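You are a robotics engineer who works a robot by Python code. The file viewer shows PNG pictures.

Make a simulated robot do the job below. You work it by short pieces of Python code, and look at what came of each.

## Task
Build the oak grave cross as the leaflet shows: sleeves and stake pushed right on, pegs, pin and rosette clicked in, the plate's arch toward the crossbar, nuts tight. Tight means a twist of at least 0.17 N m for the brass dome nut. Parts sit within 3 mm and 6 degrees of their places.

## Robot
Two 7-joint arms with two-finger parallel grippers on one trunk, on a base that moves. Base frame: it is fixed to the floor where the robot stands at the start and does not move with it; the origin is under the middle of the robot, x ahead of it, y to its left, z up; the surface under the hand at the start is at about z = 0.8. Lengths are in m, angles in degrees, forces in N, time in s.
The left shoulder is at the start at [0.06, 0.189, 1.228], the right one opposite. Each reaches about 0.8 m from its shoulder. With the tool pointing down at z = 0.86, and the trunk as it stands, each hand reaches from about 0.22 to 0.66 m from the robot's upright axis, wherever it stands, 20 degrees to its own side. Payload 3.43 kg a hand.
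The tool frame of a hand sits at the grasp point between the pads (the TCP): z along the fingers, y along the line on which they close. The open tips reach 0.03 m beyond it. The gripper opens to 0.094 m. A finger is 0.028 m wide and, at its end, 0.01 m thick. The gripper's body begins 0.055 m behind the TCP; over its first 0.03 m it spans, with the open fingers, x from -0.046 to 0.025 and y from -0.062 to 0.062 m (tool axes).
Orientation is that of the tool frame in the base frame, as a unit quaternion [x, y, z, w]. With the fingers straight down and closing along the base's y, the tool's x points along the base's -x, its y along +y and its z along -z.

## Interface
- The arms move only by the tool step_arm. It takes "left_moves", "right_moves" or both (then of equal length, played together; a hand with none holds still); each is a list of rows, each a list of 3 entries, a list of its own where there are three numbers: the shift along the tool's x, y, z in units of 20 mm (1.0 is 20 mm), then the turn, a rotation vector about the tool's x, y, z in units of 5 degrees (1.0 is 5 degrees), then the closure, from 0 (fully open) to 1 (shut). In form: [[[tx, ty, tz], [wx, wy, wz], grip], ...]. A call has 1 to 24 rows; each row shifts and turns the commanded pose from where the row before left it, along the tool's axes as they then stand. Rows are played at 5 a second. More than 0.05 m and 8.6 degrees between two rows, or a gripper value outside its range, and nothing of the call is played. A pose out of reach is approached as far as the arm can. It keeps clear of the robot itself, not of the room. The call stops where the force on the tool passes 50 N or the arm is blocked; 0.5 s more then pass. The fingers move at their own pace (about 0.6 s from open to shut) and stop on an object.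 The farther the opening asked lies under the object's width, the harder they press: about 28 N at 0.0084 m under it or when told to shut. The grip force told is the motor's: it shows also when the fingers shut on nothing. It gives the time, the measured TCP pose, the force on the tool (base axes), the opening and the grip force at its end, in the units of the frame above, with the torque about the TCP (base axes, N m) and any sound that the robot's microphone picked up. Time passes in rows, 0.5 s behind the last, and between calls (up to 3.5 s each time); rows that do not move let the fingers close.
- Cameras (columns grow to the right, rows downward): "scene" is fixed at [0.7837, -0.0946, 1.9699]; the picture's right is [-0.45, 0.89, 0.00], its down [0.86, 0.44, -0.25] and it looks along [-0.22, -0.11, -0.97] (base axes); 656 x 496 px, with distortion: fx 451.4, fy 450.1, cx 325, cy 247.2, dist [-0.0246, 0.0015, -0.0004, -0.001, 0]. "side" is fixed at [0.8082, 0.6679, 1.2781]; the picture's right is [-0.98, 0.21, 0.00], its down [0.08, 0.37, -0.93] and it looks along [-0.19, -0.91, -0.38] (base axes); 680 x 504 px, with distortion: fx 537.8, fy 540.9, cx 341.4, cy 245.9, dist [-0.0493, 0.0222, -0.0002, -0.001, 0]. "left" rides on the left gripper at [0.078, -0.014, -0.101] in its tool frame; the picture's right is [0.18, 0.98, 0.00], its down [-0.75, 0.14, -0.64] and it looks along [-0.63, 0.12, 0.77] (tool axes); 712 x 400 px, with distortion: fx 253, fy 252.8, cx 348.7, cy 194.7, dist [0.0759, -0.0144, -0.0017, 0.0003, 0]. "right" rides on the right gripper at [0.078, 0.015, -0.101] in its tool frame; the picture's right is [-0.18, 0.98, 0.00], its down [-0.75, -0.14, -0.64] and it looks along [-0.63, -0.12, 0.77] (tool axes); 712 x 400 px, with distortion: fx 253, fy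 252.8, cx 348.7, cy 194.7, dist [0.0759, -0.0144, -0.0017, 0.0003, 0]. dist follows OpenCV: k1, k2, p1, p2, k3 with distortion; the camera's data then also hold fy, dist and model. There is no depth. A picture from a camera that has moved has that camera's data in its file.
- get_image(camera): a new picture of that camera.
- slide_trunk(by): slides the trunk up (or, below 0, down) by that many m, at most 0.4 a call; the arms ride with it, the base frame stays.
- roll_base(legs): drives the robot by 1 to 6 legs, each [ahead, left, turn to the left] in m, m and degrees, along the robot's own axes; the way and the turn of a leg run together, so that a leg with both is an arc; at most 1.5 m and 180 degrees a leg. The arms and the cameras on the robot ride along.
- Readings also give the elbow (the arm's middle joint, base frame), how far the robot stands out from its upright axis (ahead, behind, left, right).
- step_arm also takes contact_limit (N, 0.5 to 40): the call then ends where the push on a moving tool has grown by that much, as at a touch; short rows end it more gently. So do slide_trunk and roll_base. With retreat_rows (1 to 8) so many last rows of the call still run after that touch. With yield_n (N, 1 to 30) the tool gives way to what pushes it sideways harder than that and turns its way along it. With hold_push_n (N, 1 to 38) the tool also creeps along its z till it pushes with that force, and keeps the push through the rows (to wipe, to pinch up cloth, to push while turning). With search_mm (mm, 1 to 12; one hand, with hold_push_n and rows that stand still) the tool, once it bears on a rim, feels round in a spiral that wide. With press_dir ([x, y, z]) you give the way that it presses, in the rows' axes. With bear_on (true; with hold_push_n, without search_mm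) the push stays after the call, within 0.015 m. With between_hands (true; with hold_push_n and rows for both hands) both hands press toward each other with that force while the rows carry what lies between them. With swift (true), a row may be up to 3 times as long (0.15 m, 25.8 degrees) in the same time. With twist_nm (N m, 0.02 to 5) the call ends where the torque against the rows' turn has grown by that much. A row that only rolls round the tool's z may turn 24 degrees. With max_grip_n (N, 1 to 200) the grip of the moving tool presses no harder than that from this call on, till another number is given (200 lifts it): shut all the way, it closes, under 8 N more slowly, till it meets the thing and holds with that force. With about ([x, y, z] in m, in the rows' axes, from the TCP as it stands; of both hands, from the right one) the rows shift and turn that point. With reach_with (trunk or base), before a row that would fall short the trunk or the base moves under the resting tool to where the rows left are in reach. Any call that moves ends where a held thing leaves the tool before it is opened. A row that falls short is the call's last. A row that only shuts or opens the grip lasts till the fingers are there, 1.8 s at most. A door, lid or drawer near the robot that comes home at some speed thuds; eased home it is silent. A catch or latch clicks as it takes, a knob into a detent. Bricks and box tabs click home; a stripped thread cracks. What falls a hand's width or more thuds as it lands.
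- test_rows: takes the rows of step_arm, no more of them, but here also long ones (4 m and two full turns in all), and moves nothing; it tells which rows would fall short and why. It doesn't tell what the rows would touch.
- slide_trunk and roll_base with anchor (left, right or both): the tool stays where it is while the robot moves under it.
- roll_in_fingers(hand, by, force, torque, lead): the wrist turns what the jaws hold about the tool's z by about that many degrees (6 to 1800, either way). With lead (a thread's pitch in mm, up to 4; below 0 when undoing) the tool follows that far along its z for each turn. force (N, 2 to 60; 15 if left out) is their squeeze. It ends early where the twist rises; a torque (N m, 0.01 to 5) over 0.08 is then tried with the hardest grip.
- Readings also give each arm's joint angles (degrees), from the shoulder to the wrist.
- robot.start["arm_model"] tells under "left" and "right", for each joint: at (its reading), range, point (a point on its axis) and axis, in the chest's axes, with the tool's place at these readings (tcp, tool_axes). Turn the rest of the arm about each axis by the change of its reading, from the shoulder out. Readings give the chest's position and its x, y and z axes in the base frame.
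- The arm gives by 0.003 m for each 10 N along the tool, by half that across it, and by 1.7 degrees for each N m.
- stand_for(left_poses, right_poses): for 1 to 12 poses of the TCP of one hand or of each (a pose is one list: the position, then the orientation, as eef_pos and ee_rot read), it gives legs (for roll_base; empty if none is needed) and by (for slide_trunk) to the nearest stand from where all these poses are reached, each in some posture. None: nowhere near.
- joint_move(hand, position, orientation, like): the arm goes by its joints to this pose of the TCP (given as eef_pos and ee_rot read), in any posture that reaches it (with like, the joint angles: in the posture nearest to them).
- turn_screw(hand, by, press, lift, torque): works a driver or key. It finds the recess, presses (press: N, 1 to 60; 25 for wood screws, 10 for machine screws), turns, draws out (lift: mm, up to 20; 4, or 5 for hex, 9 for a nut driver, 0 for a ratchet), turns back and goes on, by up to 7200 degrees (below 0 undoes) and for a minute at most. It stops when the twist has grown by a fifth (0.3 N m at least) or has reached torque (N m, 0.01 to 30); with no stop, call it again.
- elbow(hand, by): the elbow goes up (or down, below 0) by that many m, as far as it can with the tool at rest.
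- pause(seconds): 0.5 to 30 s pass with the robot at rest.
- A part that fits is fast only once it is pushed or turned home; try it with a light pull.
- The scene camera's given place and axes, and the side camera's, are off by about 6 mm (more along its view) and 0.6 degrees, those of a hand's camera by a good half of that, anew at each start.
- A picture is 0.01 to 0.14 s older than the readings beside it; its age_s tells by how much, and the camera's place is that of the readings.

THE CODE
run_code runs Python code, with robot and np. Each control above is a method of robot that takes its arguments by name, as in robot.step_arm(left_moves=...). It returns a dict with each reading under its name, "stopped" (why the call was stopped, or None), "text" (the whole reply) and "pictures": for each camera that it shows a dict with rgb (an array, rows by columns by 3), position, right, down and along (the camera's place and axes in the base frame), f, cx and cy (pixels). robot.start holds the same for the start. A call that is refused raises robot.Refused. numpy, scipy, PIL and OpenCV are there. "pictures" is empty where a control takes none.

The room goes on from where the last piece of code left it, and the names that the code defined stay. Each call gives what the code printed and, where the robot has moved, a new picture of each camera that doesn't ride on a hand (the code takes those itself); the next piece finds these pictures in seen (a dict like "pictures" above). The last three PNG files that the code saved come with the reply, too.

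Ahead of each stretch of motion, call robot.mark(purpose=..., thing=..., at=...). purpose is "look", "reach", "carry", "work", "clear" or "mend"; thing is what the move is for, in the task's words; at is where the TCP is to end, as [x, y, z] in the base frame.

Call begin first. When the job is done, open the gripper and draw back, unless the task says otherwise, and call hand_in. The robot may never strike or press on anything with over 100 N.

Request:
begin()

```text
The code runs in /workdir/runs/start0.
time: 0.0
left_eef_pos: [0.4156, 0.1686, 1.076]
left_ee_rot: [0.0, 1.0, 0.002, 0.0]
left_wrist_force: [1.4, -0.1, -0.2]
left_ft_torque: [0.0, 0.03, 0.04]
left_grip_width: 0.094
left_grip_force: 0.1
left_joint angles: [-3.2, 17.4, 20.2, 107.7, 0.0, 34.8, 3.2]
left_elbow: [0.2326, 0.1765, 1.4864]
right_eef_pos: [0.2392, -0.4997, 1.0522]
right_ee_rot: [0.0, 1.0, 0.0, 0.0]
right_wrist_force: [0.2, 0.9, -0.3]
right_ft_torque: [-0.01, 0.01, -0.01]
right_grip_width: 0.0937
right_grip_force: 0.0
right_joint angles: [60.2, 18.1, 26.1, 103.9, 0.0, 32.0, -60.2]
right_elbow: [0.1519, -0.3481, 1.469]
trunk travel left (down, up): [-0.8, 0.19]
robot x, y, heading: [0.0022, -0.0014, -0.1]
stands out: [0.461, 0.23, 0.257, 0.562]
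chest position: [0.0008, -0.0015, 1.2286]
chest axes: [[1.0, 0.0, -0.001], [0.0, 1.0, 0.001], [0.001, -0.001, 1.0]]
at 0 s; pictures: scene, side
```

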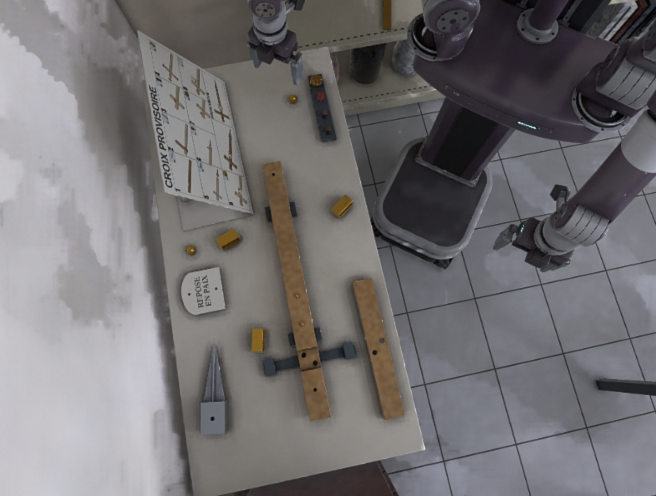

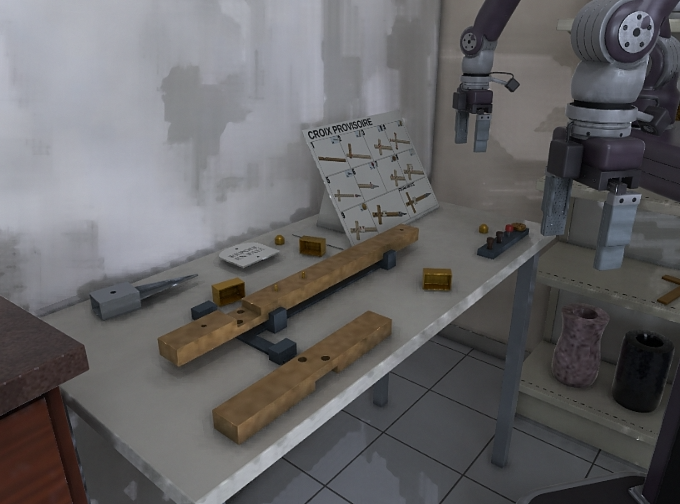

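```python
import numpy as np, cv2
from PIL import Image
print(robot.start.keys())
print(robot.start['arm_model'])
for c in ['left','right']:
    r=robot.get_image(camera=c)
    p=r['pictures'][c]
    print({k:v for k,v in p.items() if k!='rgb'})
    Image.fromarray(p['rgb']).save(f'{c}.png')
p=robot.start['pictures']['scene']
print({k:v for k,v in p.items() if k!='rgb'})
im=Image.fromarray(p['rgb']).crop((120,20,280,230)).resize((960,1260),Image.LANCZOS).rotate(-90,expand=True)
im.save('leaf.png')
```

```text
dict_keys(['stopped', 'text', 'time', 'left_eef_pos', 'left_ee_rot', 'left_wrist_force', 'left_ft_torque', 'left_grip_width', 'left_grip_force', 'left_joint angles', 'left_elbow', 'right_eef_pos', 'right_ee_rot', 'right_wrist_force', 'right_ft_torque', 'right_grip_width', 'right_grip_force', 'right_joint angles', 'right_elbow', 'trunk travel left (down, up)', 'robot x, y, heading', 'stands out', 'chest position', 'chest axes', 'pictures', 'arm_model'])
{'left': {'at': [-3.17, 17.39, 20.17, 107.67, -0.01, 34.78, 3.17], 'range': [[-129.0, 129.0], [-18.0, 155.0], [-26.0, 95.0], [2.0, 147.0], [-164.0, 164.0], [-115.0, 55.0], [-172.0, 172.0]], 'point': [[0.0588, 0.1899, -0.0997], [0.0587, 0.19, 0.0003], [0.1059, 0.1875, 0.1518], [0.2299, 0.1808, 0.2567], [0.3077, 0.1764, 0.2055], [0.4126, 0.1705, 0.0545], [0.4127, 0.1704, -0.0155]], 'axis': [[-0.001, 0.001, 1.0], [0.0552, 0.9985, -0.0009], [0.0552, 0.9985, -0.0009], [0.0552, 0.9985, -0.0009], [-0.5704, 0.0323, 0.8208], [0.0553, 0.9985, -0.0008], [-0.001, 0.0009, 1.0]], 'slides': [False, False, False, False, False, False, False], 'tcp': [0.4128, 0.1703, -0.1505], 'tool_axes': [[-1.0, 0.0, -0.001], [0.0, 1.0, -0.0009], [0.001, -0.0009, -1.0]]}, 'right': {'at': [60.16, 18.06, 26.1, 103.88, -0.01, 31.95, -60.16], 'range': [[-129.0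, 129.0], [-18.0, 155.0], [-26.0, 95.0], [2.0, 147.0], [-164.0, 164.0], [-115.0, 55.0], [-172.0, 172.0]], 'point': [[0.0588, -0.1877, -0.0994], [0.0587, -0.1877, 0.0006], [0.0831, -0.2302, 0.1516], [0.1504, -0.3476, 0.2416], [0.1879, -0.413, 0.1866], [0.2365, -0.4975, 0.0307], [0.2365, -0.4976, -0.0393]], 'axis': [[0.001, -0.001, -1.0], [0.8674, 0.4976, 0.0004], [0.8674, 0.4976, 0.0004], [0.8674, 0.4976, 0.0004], [0.2642, -0.4599, -0.8477], [0.8673, 0.4977, 0.0004], [0.001, -0.001, -1.0]], 'slides': [False, False, False, False, False, False, False], 'tcp': [0.2367, -0.4978, -0.1743], 'tool_axes': [[-1.0, -0.0002, -0.001], [-0.0002, 1.0, -0.001], [0.001, -0.001, -1.0]]}}
{'position': array([0.3381, 0.1543, 1.1764]), 'right': array([-1.838e-01,  9.830e-01,  5.000e-04]), 'down': array([0.7547, 0.1408, 0.6407]), 'along': array([ 0.6298,  0.1181, -0.7678]), 'f': 253.0, 'cx': 348.7, 'cy': 194.7, 'fy': 252.8, 'dist': array([ 0.0759, -0.0144, -0.0017,  0.0003,  0.    ]), 'model': 'radial', 'age_s': 0.032}
{'position': array([ 0.1621, -0.483 ,  1.1531]), 'right': array([ 1.834e-01,  9.830e-01, -9.000e-04]), 'down': array([ 0.7558, -0.1403,  0.6396]), 'along': array([ 0.6286, -0.1179, -0.7687]), 'f': 253.0, 'cx': 348.7, 'cy': 194.7, 'fy': 252.8, 'dist': array([ 0.0759, -0.0144, -0.0017,  0.0003,  0.    ]), 'model': 'radial', 'age_s': 0.041}
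{'position': array([ 0.7837, -0.0946,  1.9699]), 'right': array([-0.4542,  0.8909,  0.    ]), 'down': array([ 0.8627,  0.4398, -0.2496]), 'along': array([-0.2223, -0.1133, -0.9684]), 'f': 451.4, 'cx': 325.0, 'cy': 247.2, 'fy': 450.1, 'dist': array([-0.0246,  0.0015, -0.0004, -0.001 ,  0.    ]), 'model': 'radial', 'age_s': 0.112}
at 0 s; pictures: left.png, right.png, leaf.png
```

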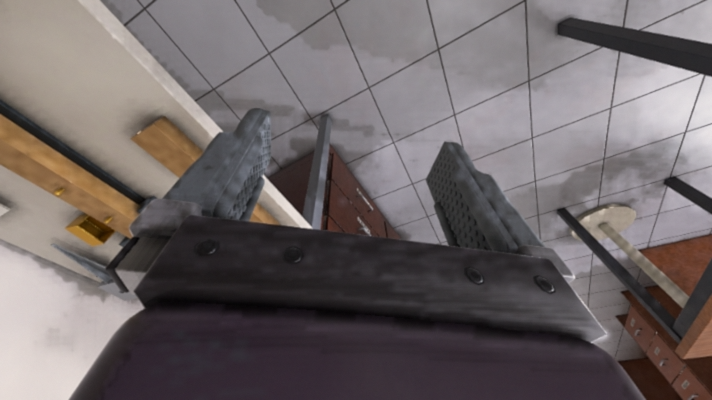

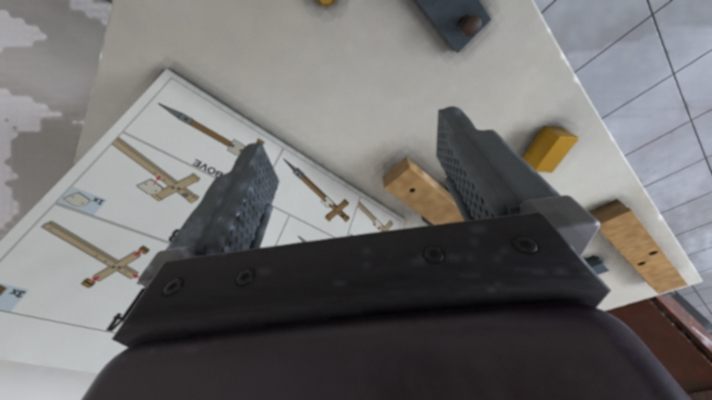

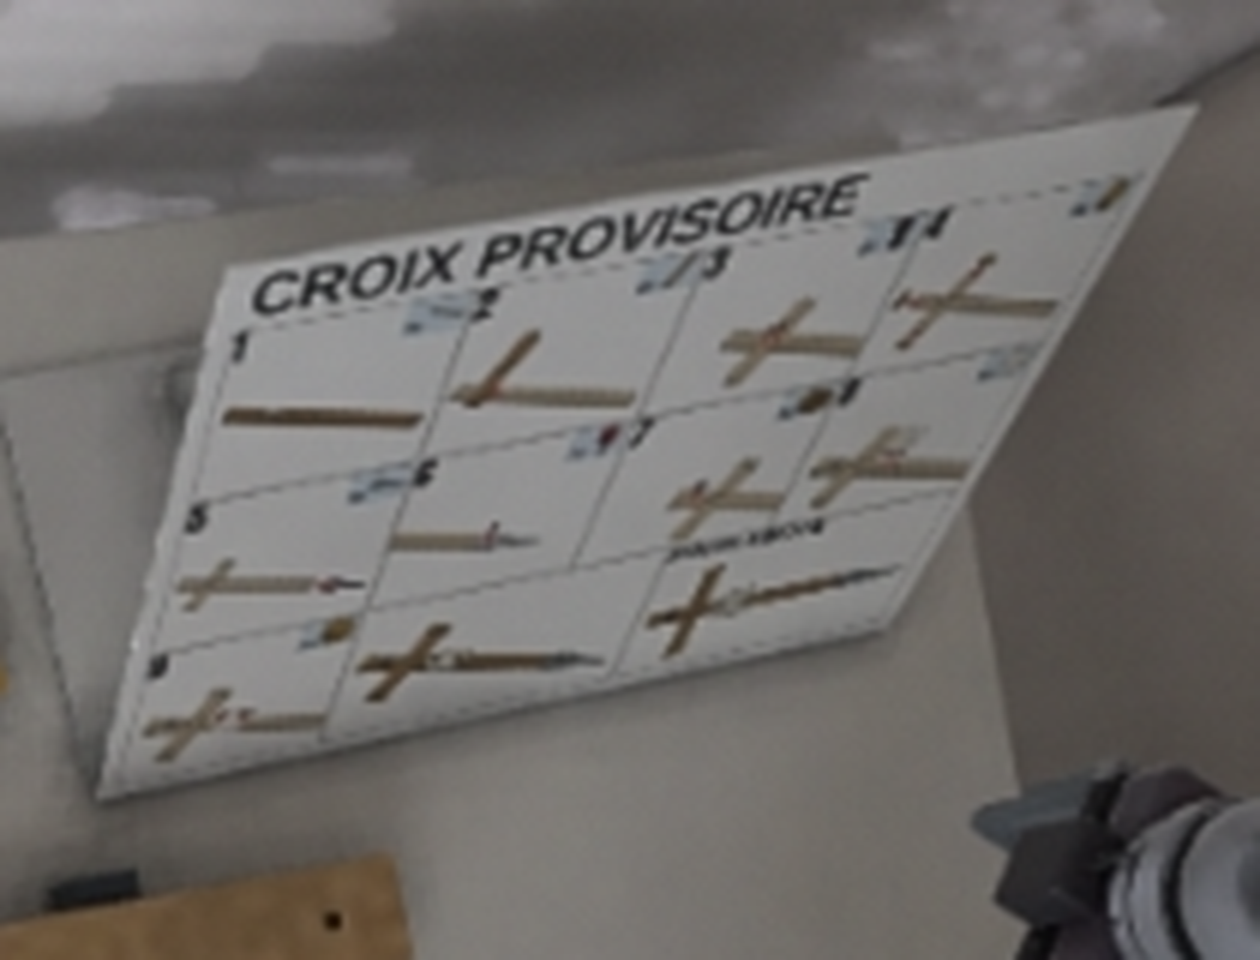

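```python
from scipy.spatial.transform import Rotation as Rot
def cam_R(p): return np.array([p['right'],p['down'],p['along']],float)
def K_of(p): return np.array([[p['f'],0,p['cx']],[0,p.get('fy',p['f']),p['cy']],[0,0,1.]])
def proj(p,X):
    X=np.atleast_2d(np.array(X,float))
    Y=(X-np.array(p['position']))@cam_R(p).T
    x=Y[:,0]/Y[:,2]; y=Y[:,1]/Y[:,2]
    k1,k2,p1,p2,k3=p['dist']
    r2=x*x+y*y; g=1+k1*r2+k2*r2*r2+k3*r2**3
    xd=x*g+2*p1*x*y+p2*(r2+2*x*x); yd=y*g+p1*(r2+2*y*y)+2*p2*x*y
    return np.stack([p['f']*xd+p['cx'],p['fy']*yd+p['cy']],1)
def ray(p,uv):
    u=cv2.undistortPointsIter(np.array(uv,float).reshape(-1,1,2),K_of(p),np.array(p['dist'],float),None,None,(cv2.TERM_CRITERIA_COUNT|cv2.TERM_CRITERIA_EPS,50,1e-9)).reshape(-1,2)
    d=np.c_[u,np.ones(len(u))]@np.linalg.inv(cam_R(p)).T
    return d/np.linalg.norm(d,axis=1,keepdims=True)
def onz(p,uv,z):
    d=ray(p,uv); o=np.array(p['position'])
    return o+d*((z-o[2])/d[:,2:3])
def tri(obs):
    A=np.zeros((3,3));b=np.zeros(3)
    for p,uv in obs:
        d=ray(p,uv)[0];M=np.eye(3)-np.outer(d,d);A+=M;b+=M@np.array(p['position'])
    X=np.linalg.solve(A,b)
    return X,[ (proj(p,X)[0]-np.array(uv)).round(1) for p,uv in obs]
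def avgpic(c,n=6):
    ps=[robot.get_image(camera=c)['pictures'][c] for i in range(n)]
    p=dict(ps[-1]); p['rgb']=np.mean([q['rgb'].astype(float) for q in ps],0).round().astype(np.uint8)
    return p
def zoom(p,box,s,fn,gain=1.0,grid=0):
    x0,y0,x1,y1=box
    a=p['rgb'][y0:y1,x0:x1].astype(np.float32)*gain
    a=cv2.resize(a,None,fx=s,fy=s,interpolation=cv2.INTER_CUBIC).clip(0,255).astype(np.uint8)
    a=np.ascontiguousarray(a)
    if grid:
        for x in range((x0//grid+1)*grid,x1,grid):
            X=int((x-x0+0.5)*s); cv2.line(a,(X,0),(X,8),(255,255,0),1); cv2.putText(a,str(x),(X-12,20),0,0.4,(255,255,0),1)
        for y in range((y0//grid+1)*grid,y1,grid):
            Y=int((y-y0+0.5)*s); cv2.line(a,(0,Y),(8,Y),(255,255,0),1); cv2.putText(a,str(y),(10,Y+4),0,0.4,(255,255,0),1)
    if fn: Image.fromarray(a).save(fn)
    return a
S0=avgpic('scene',10); D0=avgpic('side',10); R0=avgpic('right',6); L0=avgpic('left',6)
zoom(S0,(160,50,440,280),4,'a.png',1.4,20)
zoom(S0,(160,230,440,460),4,'b.png',1.4,20)
zoom(D0,(290,100,450,260),7,'c.png',1.6,20)
```

```text
at 0 s; pictures: a.png, b.png, c.png
```

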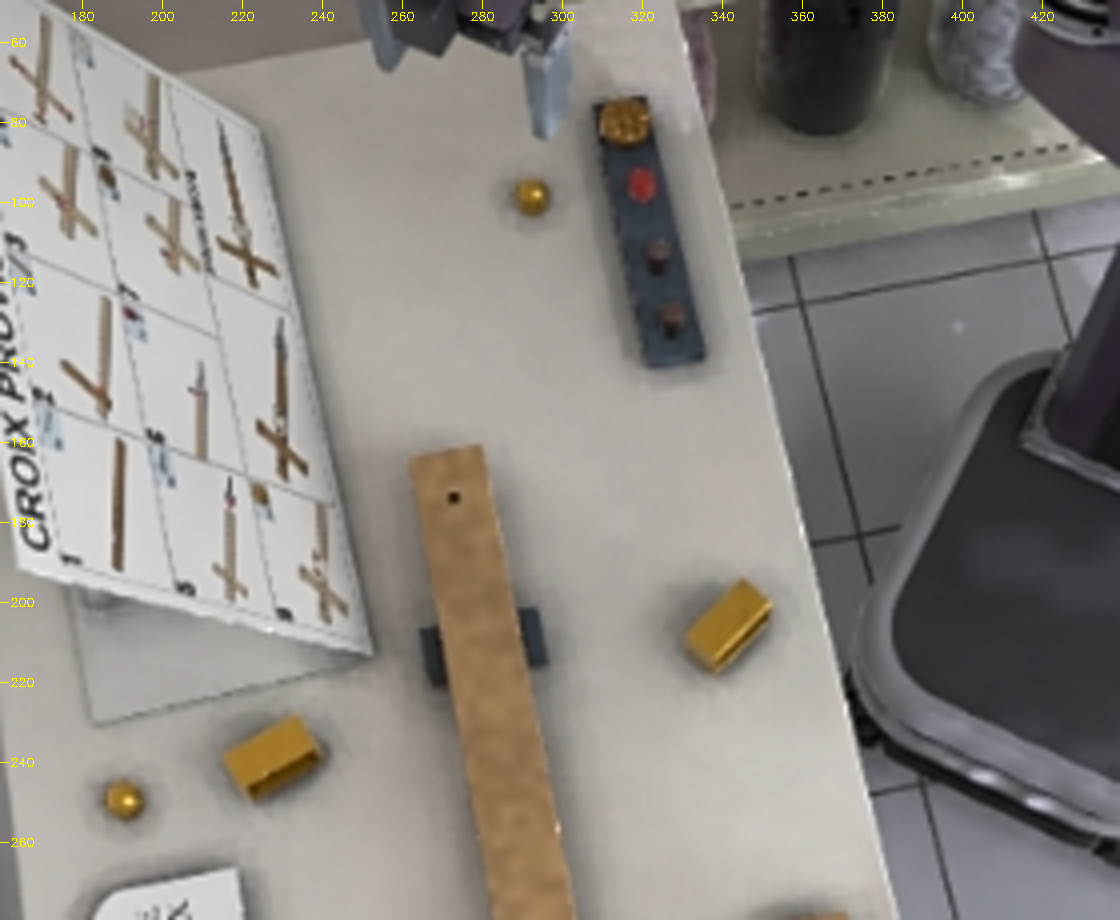

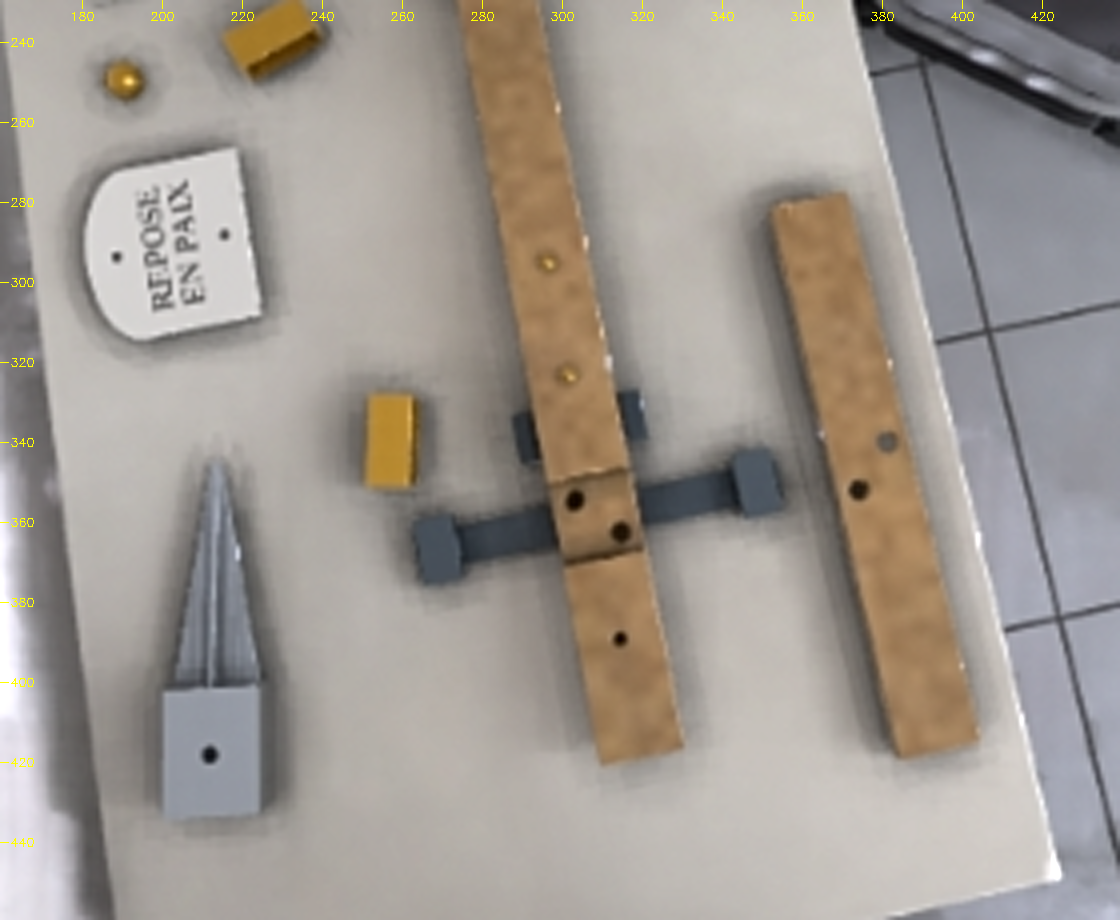

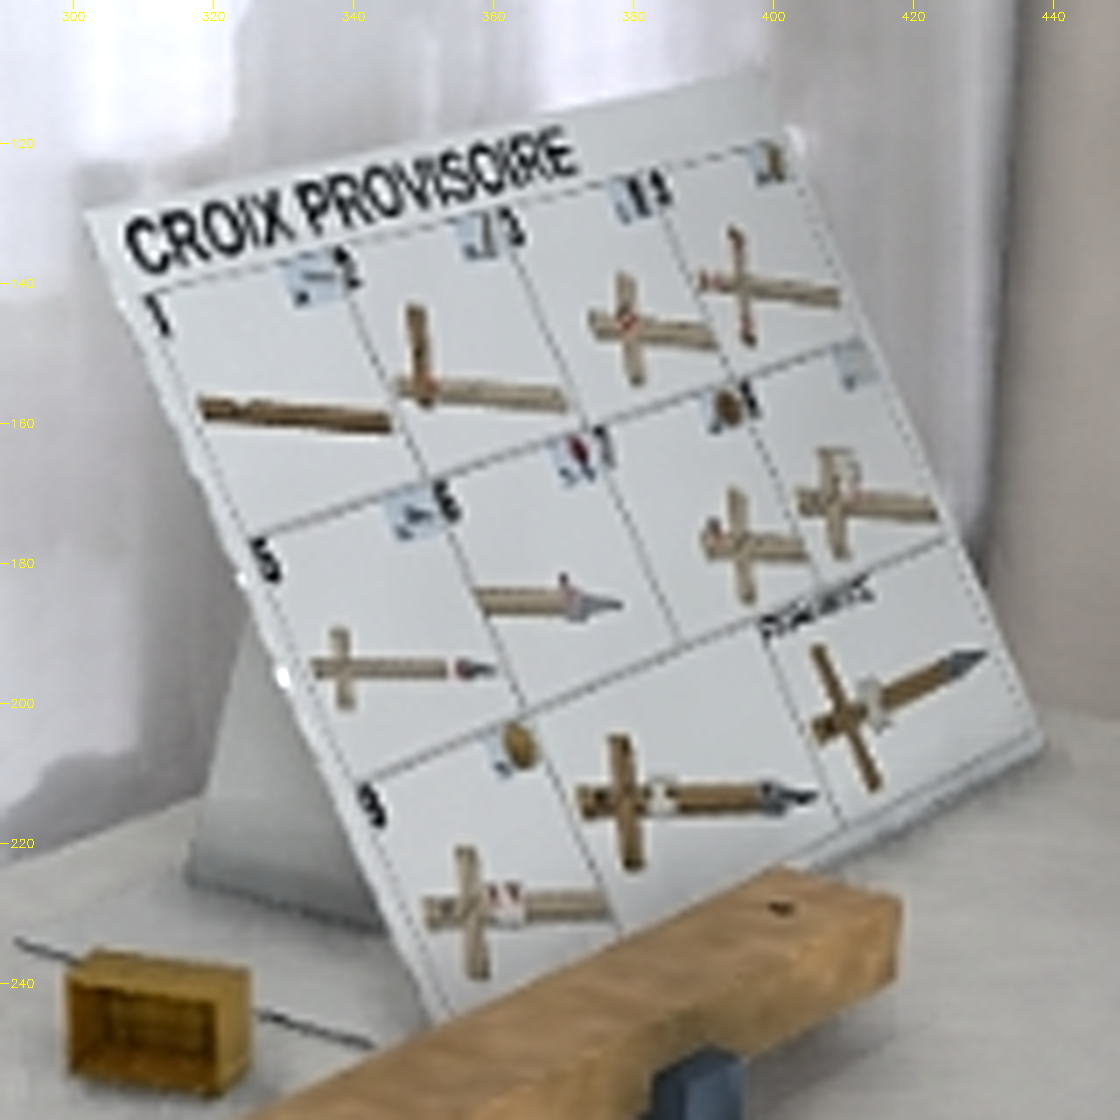

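```python
zoom(D0,(80,220,330,400),5,'a.png',1.6,20)
zoom(D0,(190,280,420,450),5,'b.png',1.6,20)
zoom(D0,(360,200,560,320),6,'c.png',1.6,20)
```

```text
at 0 s; pictures: a.png, b.png, c.png
```

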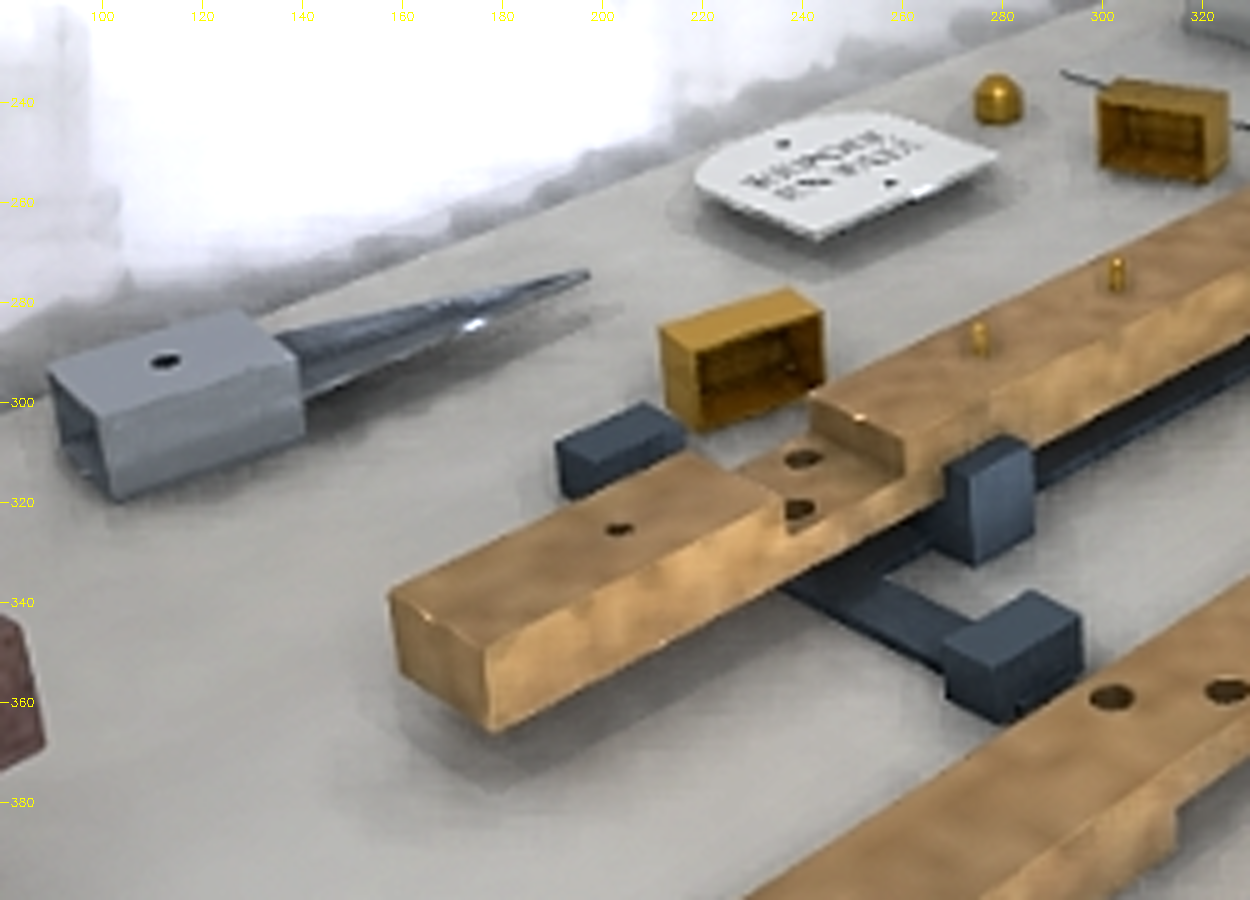

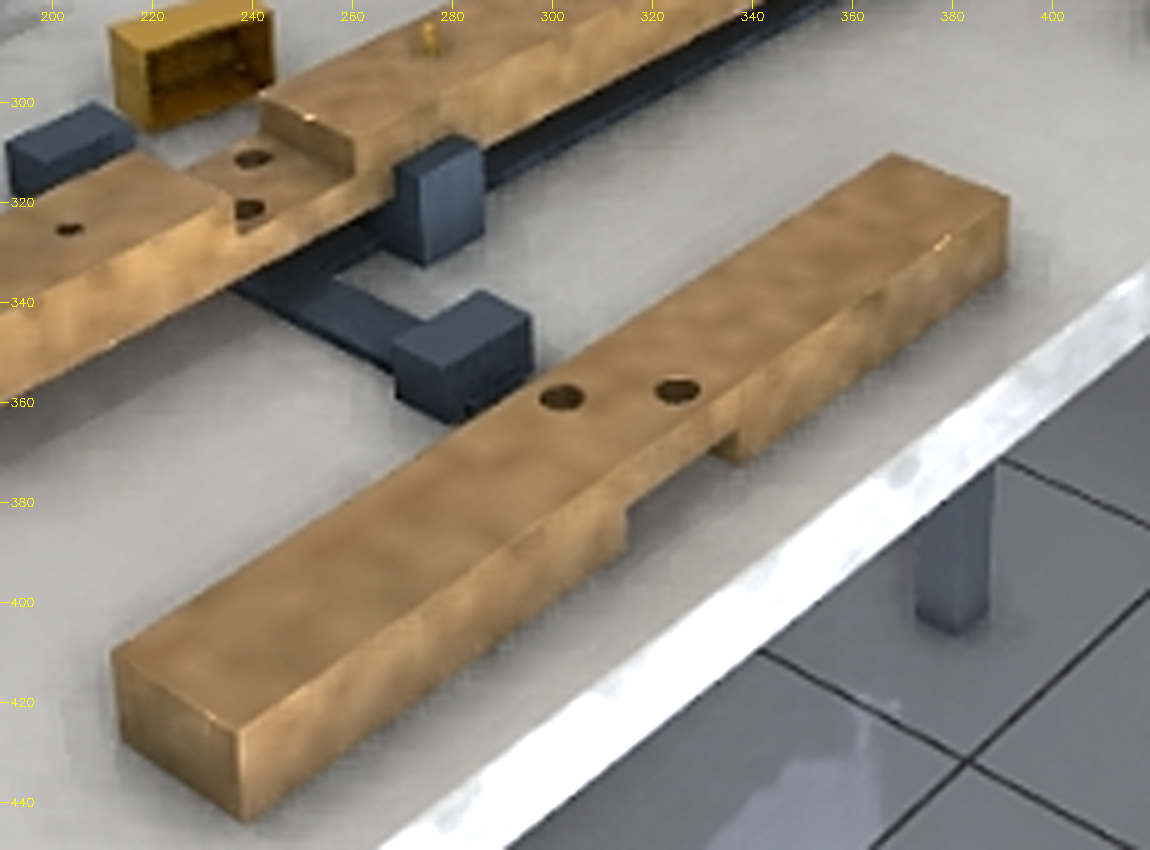

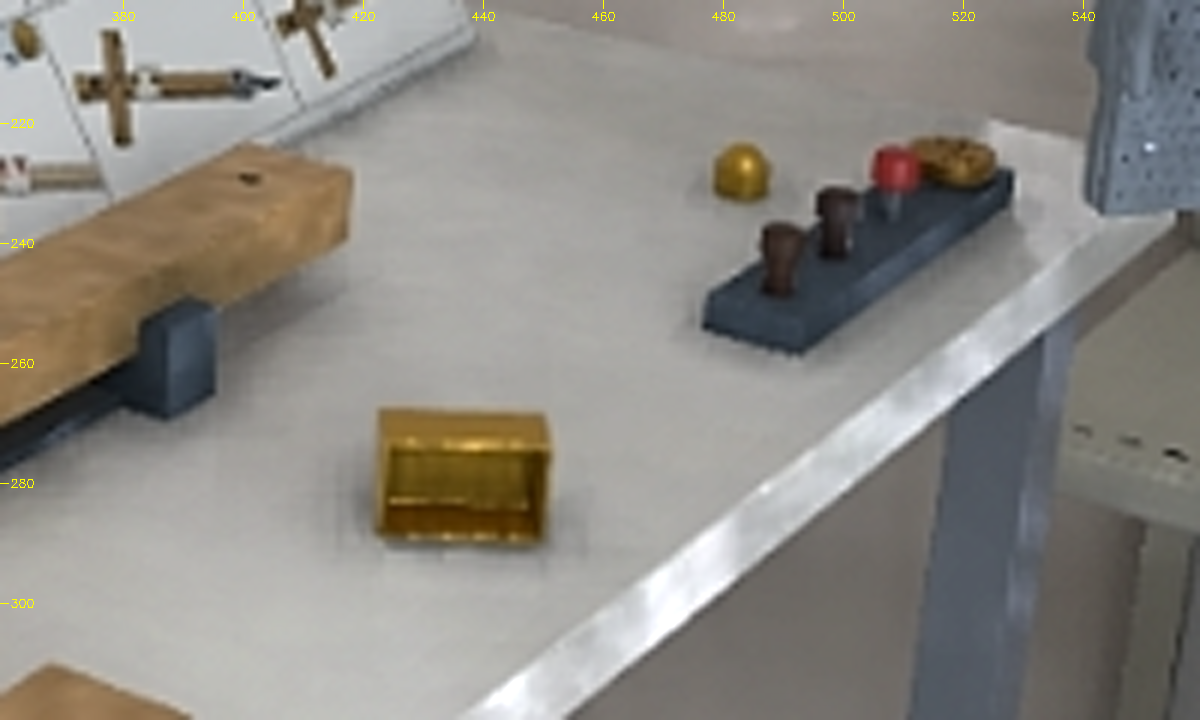

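```python
def Z(x0,y0,s): return lambda X,Y:(x0+X/s-0.5,y0+Y/s-0.5)
sa=Z(160,50,4); sb=Z(160,230,4); da=Z(80,220,5); db=Z(190,280,5); dc=Z(360,200,6)
pts={
'pinhole':(sa(454,497),dc(250,178)),
'roshole':(sb(620,638),da(620,529)),
'lap1':(sb(575,499),da(803,458)),
'lap2':(sb(620,531),da(798,509)),
'stakehole':(sb(210,754),da(165,360)),
'cb1':(sb(858,489),db(561,397)),
'cb2':(sb(887,441),db(678,390)),
'pl1':(sb(117,257),da(783,144)),
'pl2':(sb(224,235),da(890,183)),
'head1':(sb(600,765),da(390,597)),
'head2':(sb(683,747),da(487,648)),
'foot1':(sa(411,459),dc(250,143)),
'foot2':(sa(482,446),dc(353,171)),
'cbA':(sb(773,205),db(893,153)),
'cbB':(sb(846,193),db(1008,198)),
'cbC':(sb(899,758),db(112,653)),
'cbD':(sb(979,740),db(240,732)),
'stud1':(sb(547,262),da(1117,259)),
'stud2':(sb(568,375),da(980,324)),
'nutA':(sa(532,197),dc(742,172)),
'nutB':(sb(123,80),da(998,100)),
'peg1':(sa(672,315),dc(782,230)),
'peg2':(sa(657,251),dc(836,195)),
'pin':(sa(641,183),dc(897,152)),
'ros':(sa(625,120),dc(952,150)),
'stk1':(sb(163,817),da(49,372)),
'stk2':(sb(261,815),da(102,418)),
'stk3':(sb(261,686),da(299,360)),
'stk4':(sb(163,688),da(240,310)),
'stktip':(sb(216,458),da(590,273)),
'slA1':(sb(366,489),da(658,326)),
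'slA2':(sb(414,488),da(694,352)),
'slA3':(sb(414,394),da(824,310)),
'slA4':(sb(367,395),da(790,288)),
'plc1':(sb(237,148),da(999,155)),
'plc2':(sb(262,315),da(818,236)),
}
P={}
for k,(a,b) in pts.items():
    X,e=tri([(S0,a),(D0,b)]);P[k]=X;print(k,X.round(4),e)
def ortho(p,xr,yr,z,res=0.001,gain=1.4):
    # picture: up = +x, left = +y
    xs=np.arange(xr[1],xr[0],-res); ys=np.arange(yr[1],yr[0],-res)
    XX,YY=np.meshgrid(xs,ys,indexing='ij')
    uv=proj(p,np.c_[XX.ravel(),YY.ravel(),np.full(XX.size,z)]).reshape(*XX.shape,2).astype(np.float32)
    a=cv2.remap(p['rgb'],uv[...,0],uv[...,1],cv2.INTER_CUBIC)
    return np.ascontiguousarray((a*gain).clip(0,255).astype(np.uint8))
a=ortho(S0,(-0.1,1.25),(-0.9,0.3),0.8,0.0012)
for x in np.arange(0,1.25,0.1):
    Y=int((1.25-x)/0.0012); cv2.line(a,(0,Y),(15,Y),(255,255,0)); cv2.putText(a,f'{x:.1f}',(16,Y+4),0,0.45,(255,255,0))
for y in np.arange(-0.8,0.3,0.1):
    X=int((0.3-y)/0.0012); cv2.line(a,(X,0),(X,15),(255,255,0)); cv2.putText(a,f'{y:.1f}',(X-15,28),0,0.45,(255,255,0))
Image.fromarray(a).save('a.png')
```

```text
pinhole [ 0.421  -0.4443  0.849 ] [array([-2.9,  3.7]), array([ 5.4, -1.2])]
roshole [ 0.859  -0.0889  0.8495] [array([-1.8,  4.1]), array([ 6.8, -0.5])]
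lap1 [ 0.8005 -0.1515  0.8345] [array([-2.1,  4.2]), array([ 6.7, -0.6])]
lap2 [ 0.8042 -0.1181  0.834 ] [array([-2. ,  3.9]), array([ 6.4, -0.6])]
stakehole [ 1.0296 -0.2747  0.8324] [array([-1.6,  4. ]), array([5.6, 0. ])]
cb1 [7.163e-01 2.000e-04 8.281e-01] [array([-2.3,  4.1]), array([ 7.8, -1.1])]
cb2 [0.6818 0.0033 0.828 ] [array([-2.5,  4. ]), array([ 7.8, -1.2])]
pl1 [ 0.7998 -0.4865  0.8141] [array([-2.2,  3.8]), array([ 4.9, -0.4])]
pl2 [ 0.7554 -0.4325  0.8138] [array([-2.1,  3.5]), array([ 4.8, -0.4])]
head1 [ 0.9272 -0.0658  0.847 ] [array([-1.5,  3.9]), array([ 6.5, -0.3])]
head2 [ 0.896  -0.0274  0.8497] [array([-1.5,  3.9]), array([ 6.7, -0.4])]
foot1 [ 0.4091 -0.4834  0.8485] [array([-2.8,  3.5]), array([ 5. , -1.1])]
foot2 [ 0.3791 -0.4457  0.8483] [array([-2.9,  3.5]), array([ 5.1, -1.3])]
cbA [ 0.5813 -0.1265  0.8267] [array([-2.9,  4.1]), array([ 7.3, -1.3])]
cbB [ 0.5521 -0.0883  0.8268] [array([-2.8,  3.7]), array([ 7. , -1.4])]
cbC [0.8461 0.0915 0.8279] [array([-1.6,  4.2]), array([ 8.2, -0.9])]
cbD [0.815  0.1294 0.8292] [array([-1.7,  4. ]), array([ 8.4, -1.1])]
stud1 [ 0.6813 -0.233   0.8609] [array([-2.4,  3.8]), array([ 5.9, -0.8])]
stud2 [ 0.7364 -0.1888  0.8607] [array([-2.2,  3.9]), array([ 6.1, -0.7])]
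nutA [ 0.1736 -0.5213  0.8061] [array([-3. ,  3.4]), array([ 4.9, -1.4])]
nutB [ 0.6961 -0.5489  0.8037] [array([-2.3,  3.6]), array([ 4.6, -0.5])]
peg1 [ 0.2285 -0.3796  0.8378] [array([-3.1,  3.4]), array([ 5.5, -1.6])]
peg2 [ 0.1889 -0.4119  0.8373] [array([-3.2,  3.5]), array([ 5.5, -1.7])]
pin [ 0.1459 -0.4457  0.8398] [array([-3. ,  3.2]), array([ 4.9, -1.5])]
ros [ 0.0964 -0.4851  0.8236] [array([-3.1,  3.4]), array([ 5.1, -1.6])]
stk1 [ 1.0731 -0.2822  0.828 ] [array([-1.4,  3.8]), array([5.1, 0.1])]
stk2 [ 1.0441 -0.2305  0.8331] [array([-1.4,  3.7]), array([5.2, 0. ])]
stk3 [ 0.9819 -0.2675  0.8313] [array([-1.6,  3.8]), array([ 5.3, -0.1])]
stk4 [ 1.0104 -0.3197  0.8295] [array([-1.7,  3.9]), array([ 5.2, -0. ])]
stktip [ 0.8809 -0.3647  0.8129] [array([-2.1,  4.1]), array([ 5.6, -0.3])]
slA1 [ 0.8521 -0.2686  0.8323] [array([-1.8,  3.6]), array([ 5.3, -0.3])]
slA2 [ 0.8384 -0.2426  0.833 ] [array([-1.9,  3.7]), array([ 5.5, -0.4])]
slA3 [ 0.7891 -0.2707  0.8322] [array([-2.1,  3.9]), array([ 5.8, -0.5])]
slA4 [ 0.8021 -0.2967  0.8304] [array([-2. ,  3.6]), array([ 5.2, -0.4])]
plc1 [ 0.7035 -0.4543  0.8143] [array([-2.5,  4. ]), array([ 5.4, -0.6])]
plc2 [ 0.7889 -0.3848  0.8124] [array([-2. ,  3.6]), array([ 4.9, -0.4])]
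at 0 s; pictures: a.png
```

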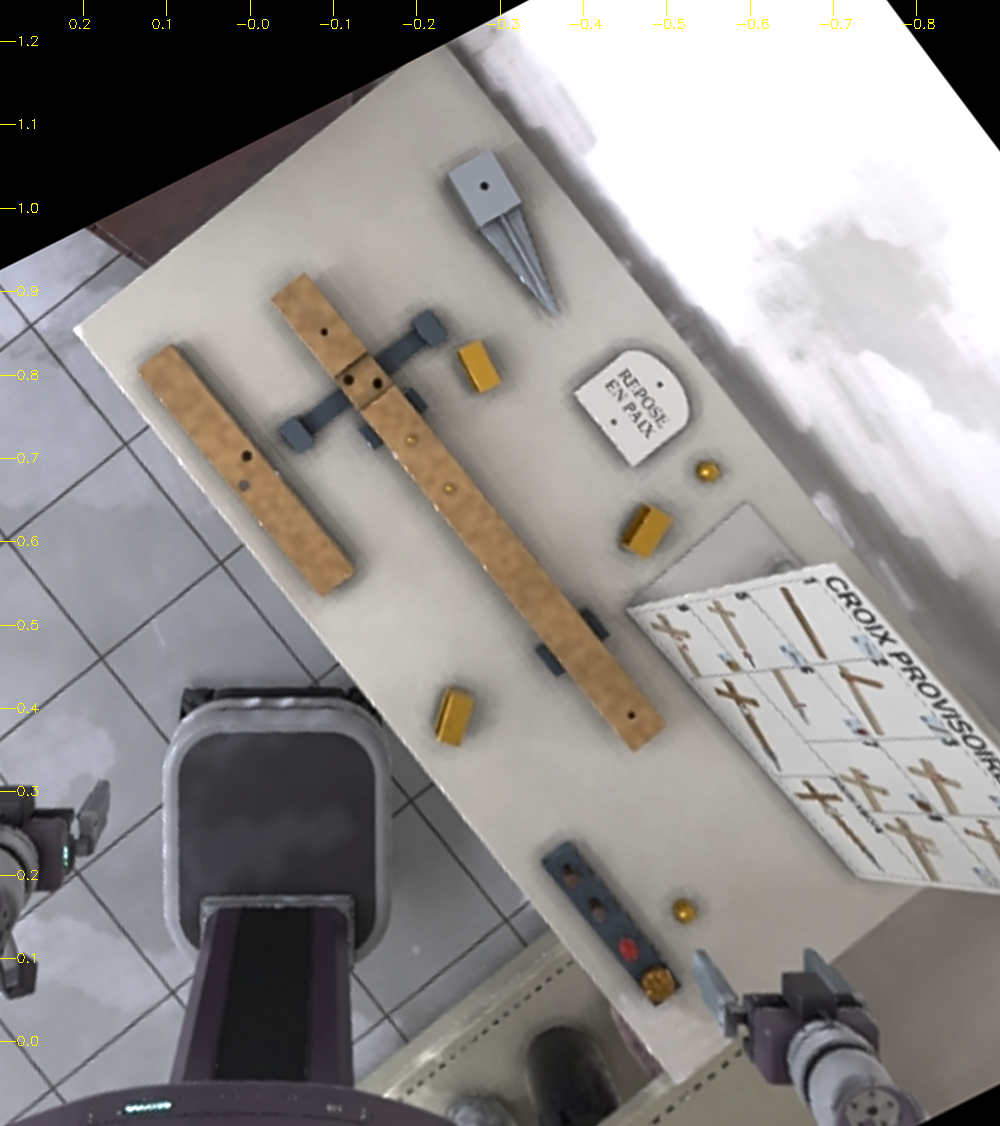

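```python
zoom(S0,(260,0,656,330),3,'a.png',1.7,20)
zoom(D0,(380,0,680,504),2.5,'b.png',1.7,20)
zoom(R0,(280,0,712,330),3,'c.png',1.2,20)
```

```text
at 0 s; pictures: a.png, b.png, c.png
```

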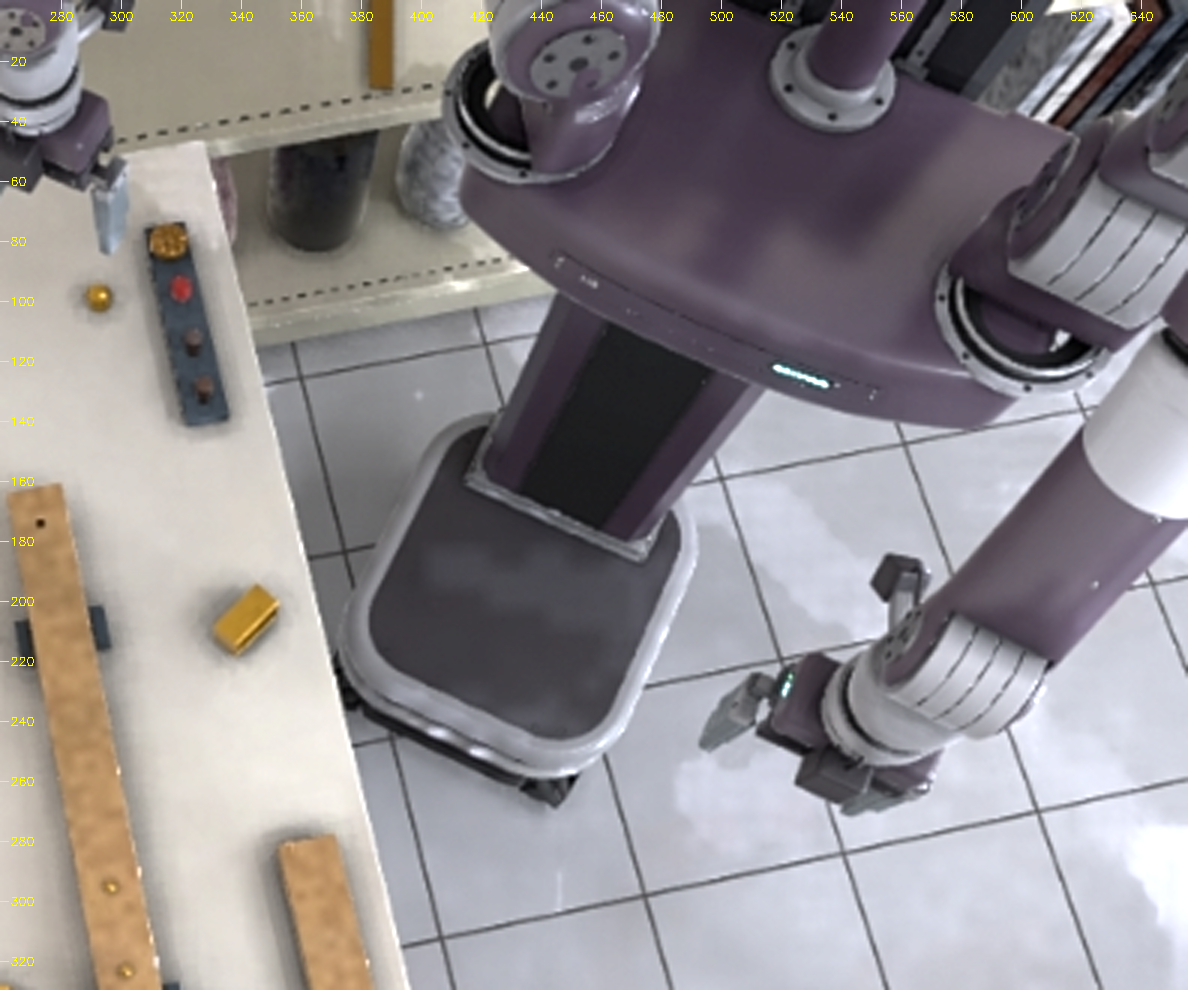

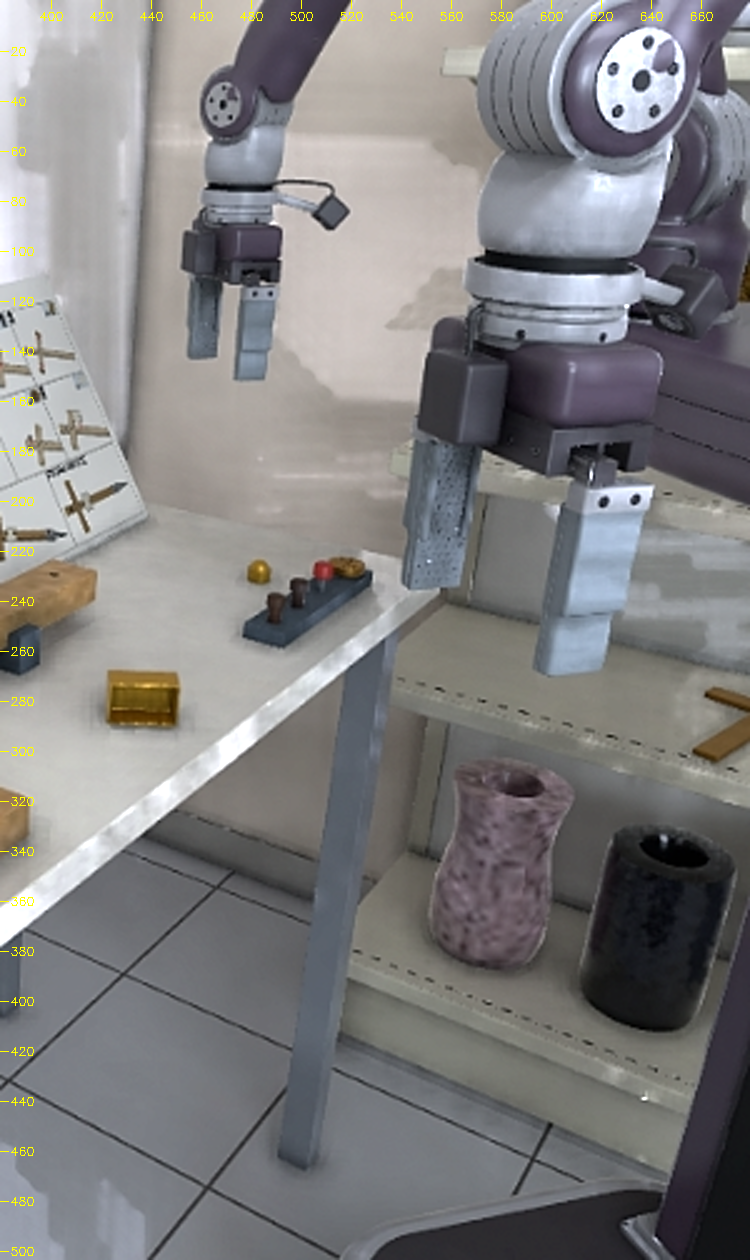

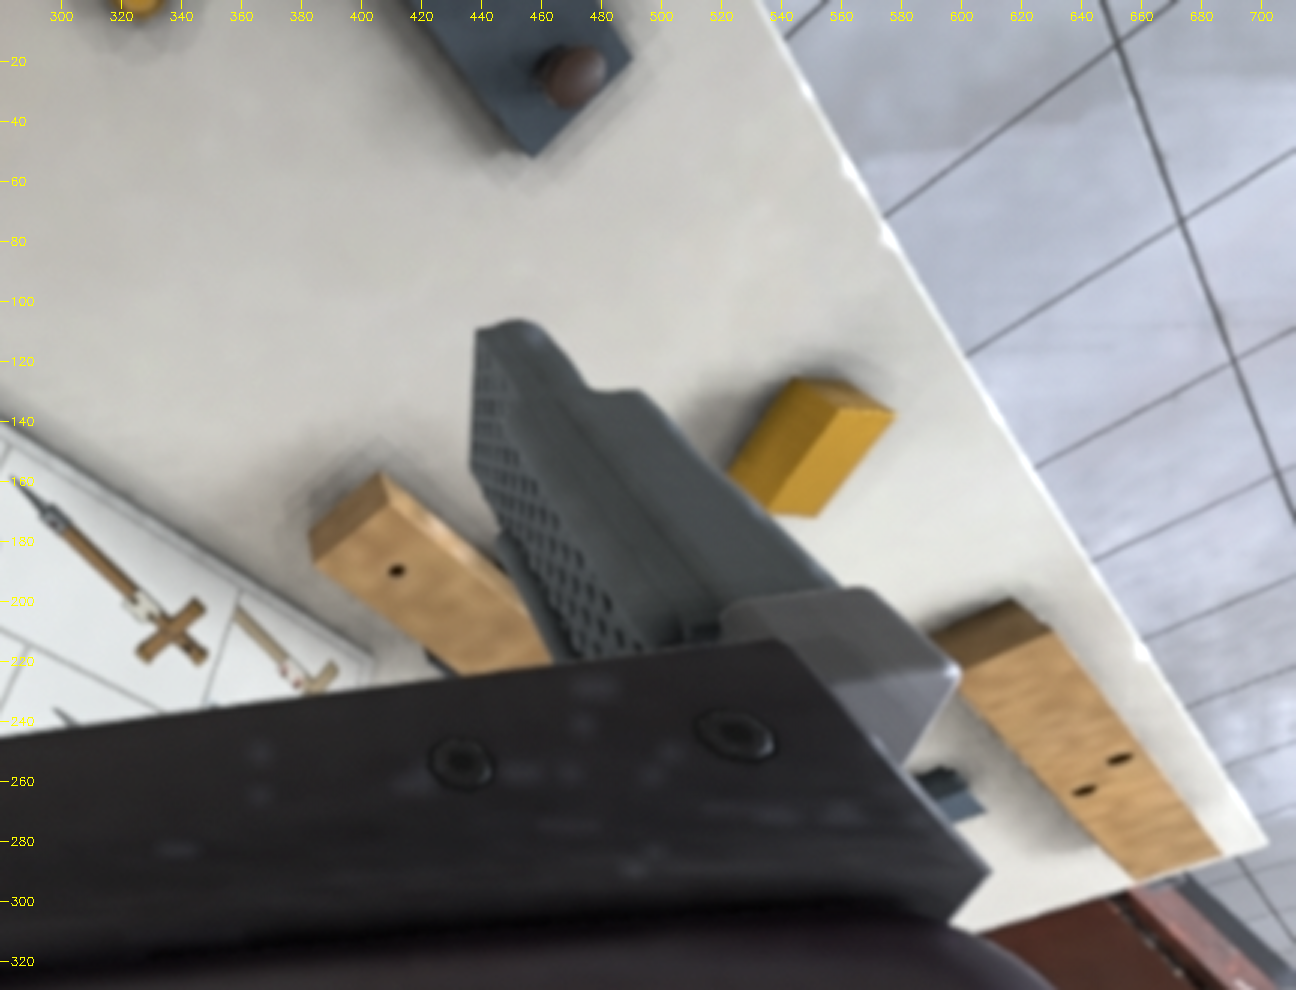

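```python
st=robot.start
def pose_of(r,h): return np.array(r[h+'_eef_pos'],float), Rot.from_quat(r[h+'_ee_rot']).as_matrix()
def finger_pts(w=0.094):
    return np.array([[sx*0.014,sy*(w/2+t),0.03] for sy in(1,-1) for t in(0,0.01) for sx in(1,-1)])
def overlay(p,box,s,X,fn=None,gain=1.3,grid=10,col=(255,0,0)):
    a=zoom(p,box,s,None,gain,grid)
    for i,(u,v) in enumerate(proj(p,X)):
        c=(int(round((u-box[0]+0.5)*s)),int(round((v-box[1]+0.5)*s)))
        cv2.circle(a,c,2,col,-1)
    if fn: Image.fromarray(a).save(fn)
    return a
pl,Rl=pose_of(st,'left'); pr,Rr=pose_of(st,'right')
FL=pl+finger_pts()@Rl.T; FR=pr+finger_pts()@Rr.T
a=overlay(D0,(530,190,650,290),8,FL,gain=1.7); b=overlay(D0,(440,100,500,200),8,FR,gain=1.7)
Image.fromarray(np.hstack([a,b])).save('a.png')
overlay(L0,(200,80,520,260),4,FL,'b.png',1.5)
overlay(R0,(200,80,520,260),4,FR,'c.png',1.5)
print(proj(D0,FL).round(1),proj(D0,FR).round(1))
```

```text
[[623.1 261.9]
 [600.7 264.1]
 [629.4 265.5]
 [606.7 267.8]
 [572.1 232.1]
 [552.  233.7]
 [567.4 229.3]
 [547.5 230.9]] [[490.3 149.1]
 [479.  149.6]
 [492.3 150. ]
 [480.9 150.5]
 [472.8 141.2]
 [462.1 141.6]
 [471.1 140.4]
 [460.5 140.8]]
at 0 s; pictures: a.png, b.png, c.png
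```

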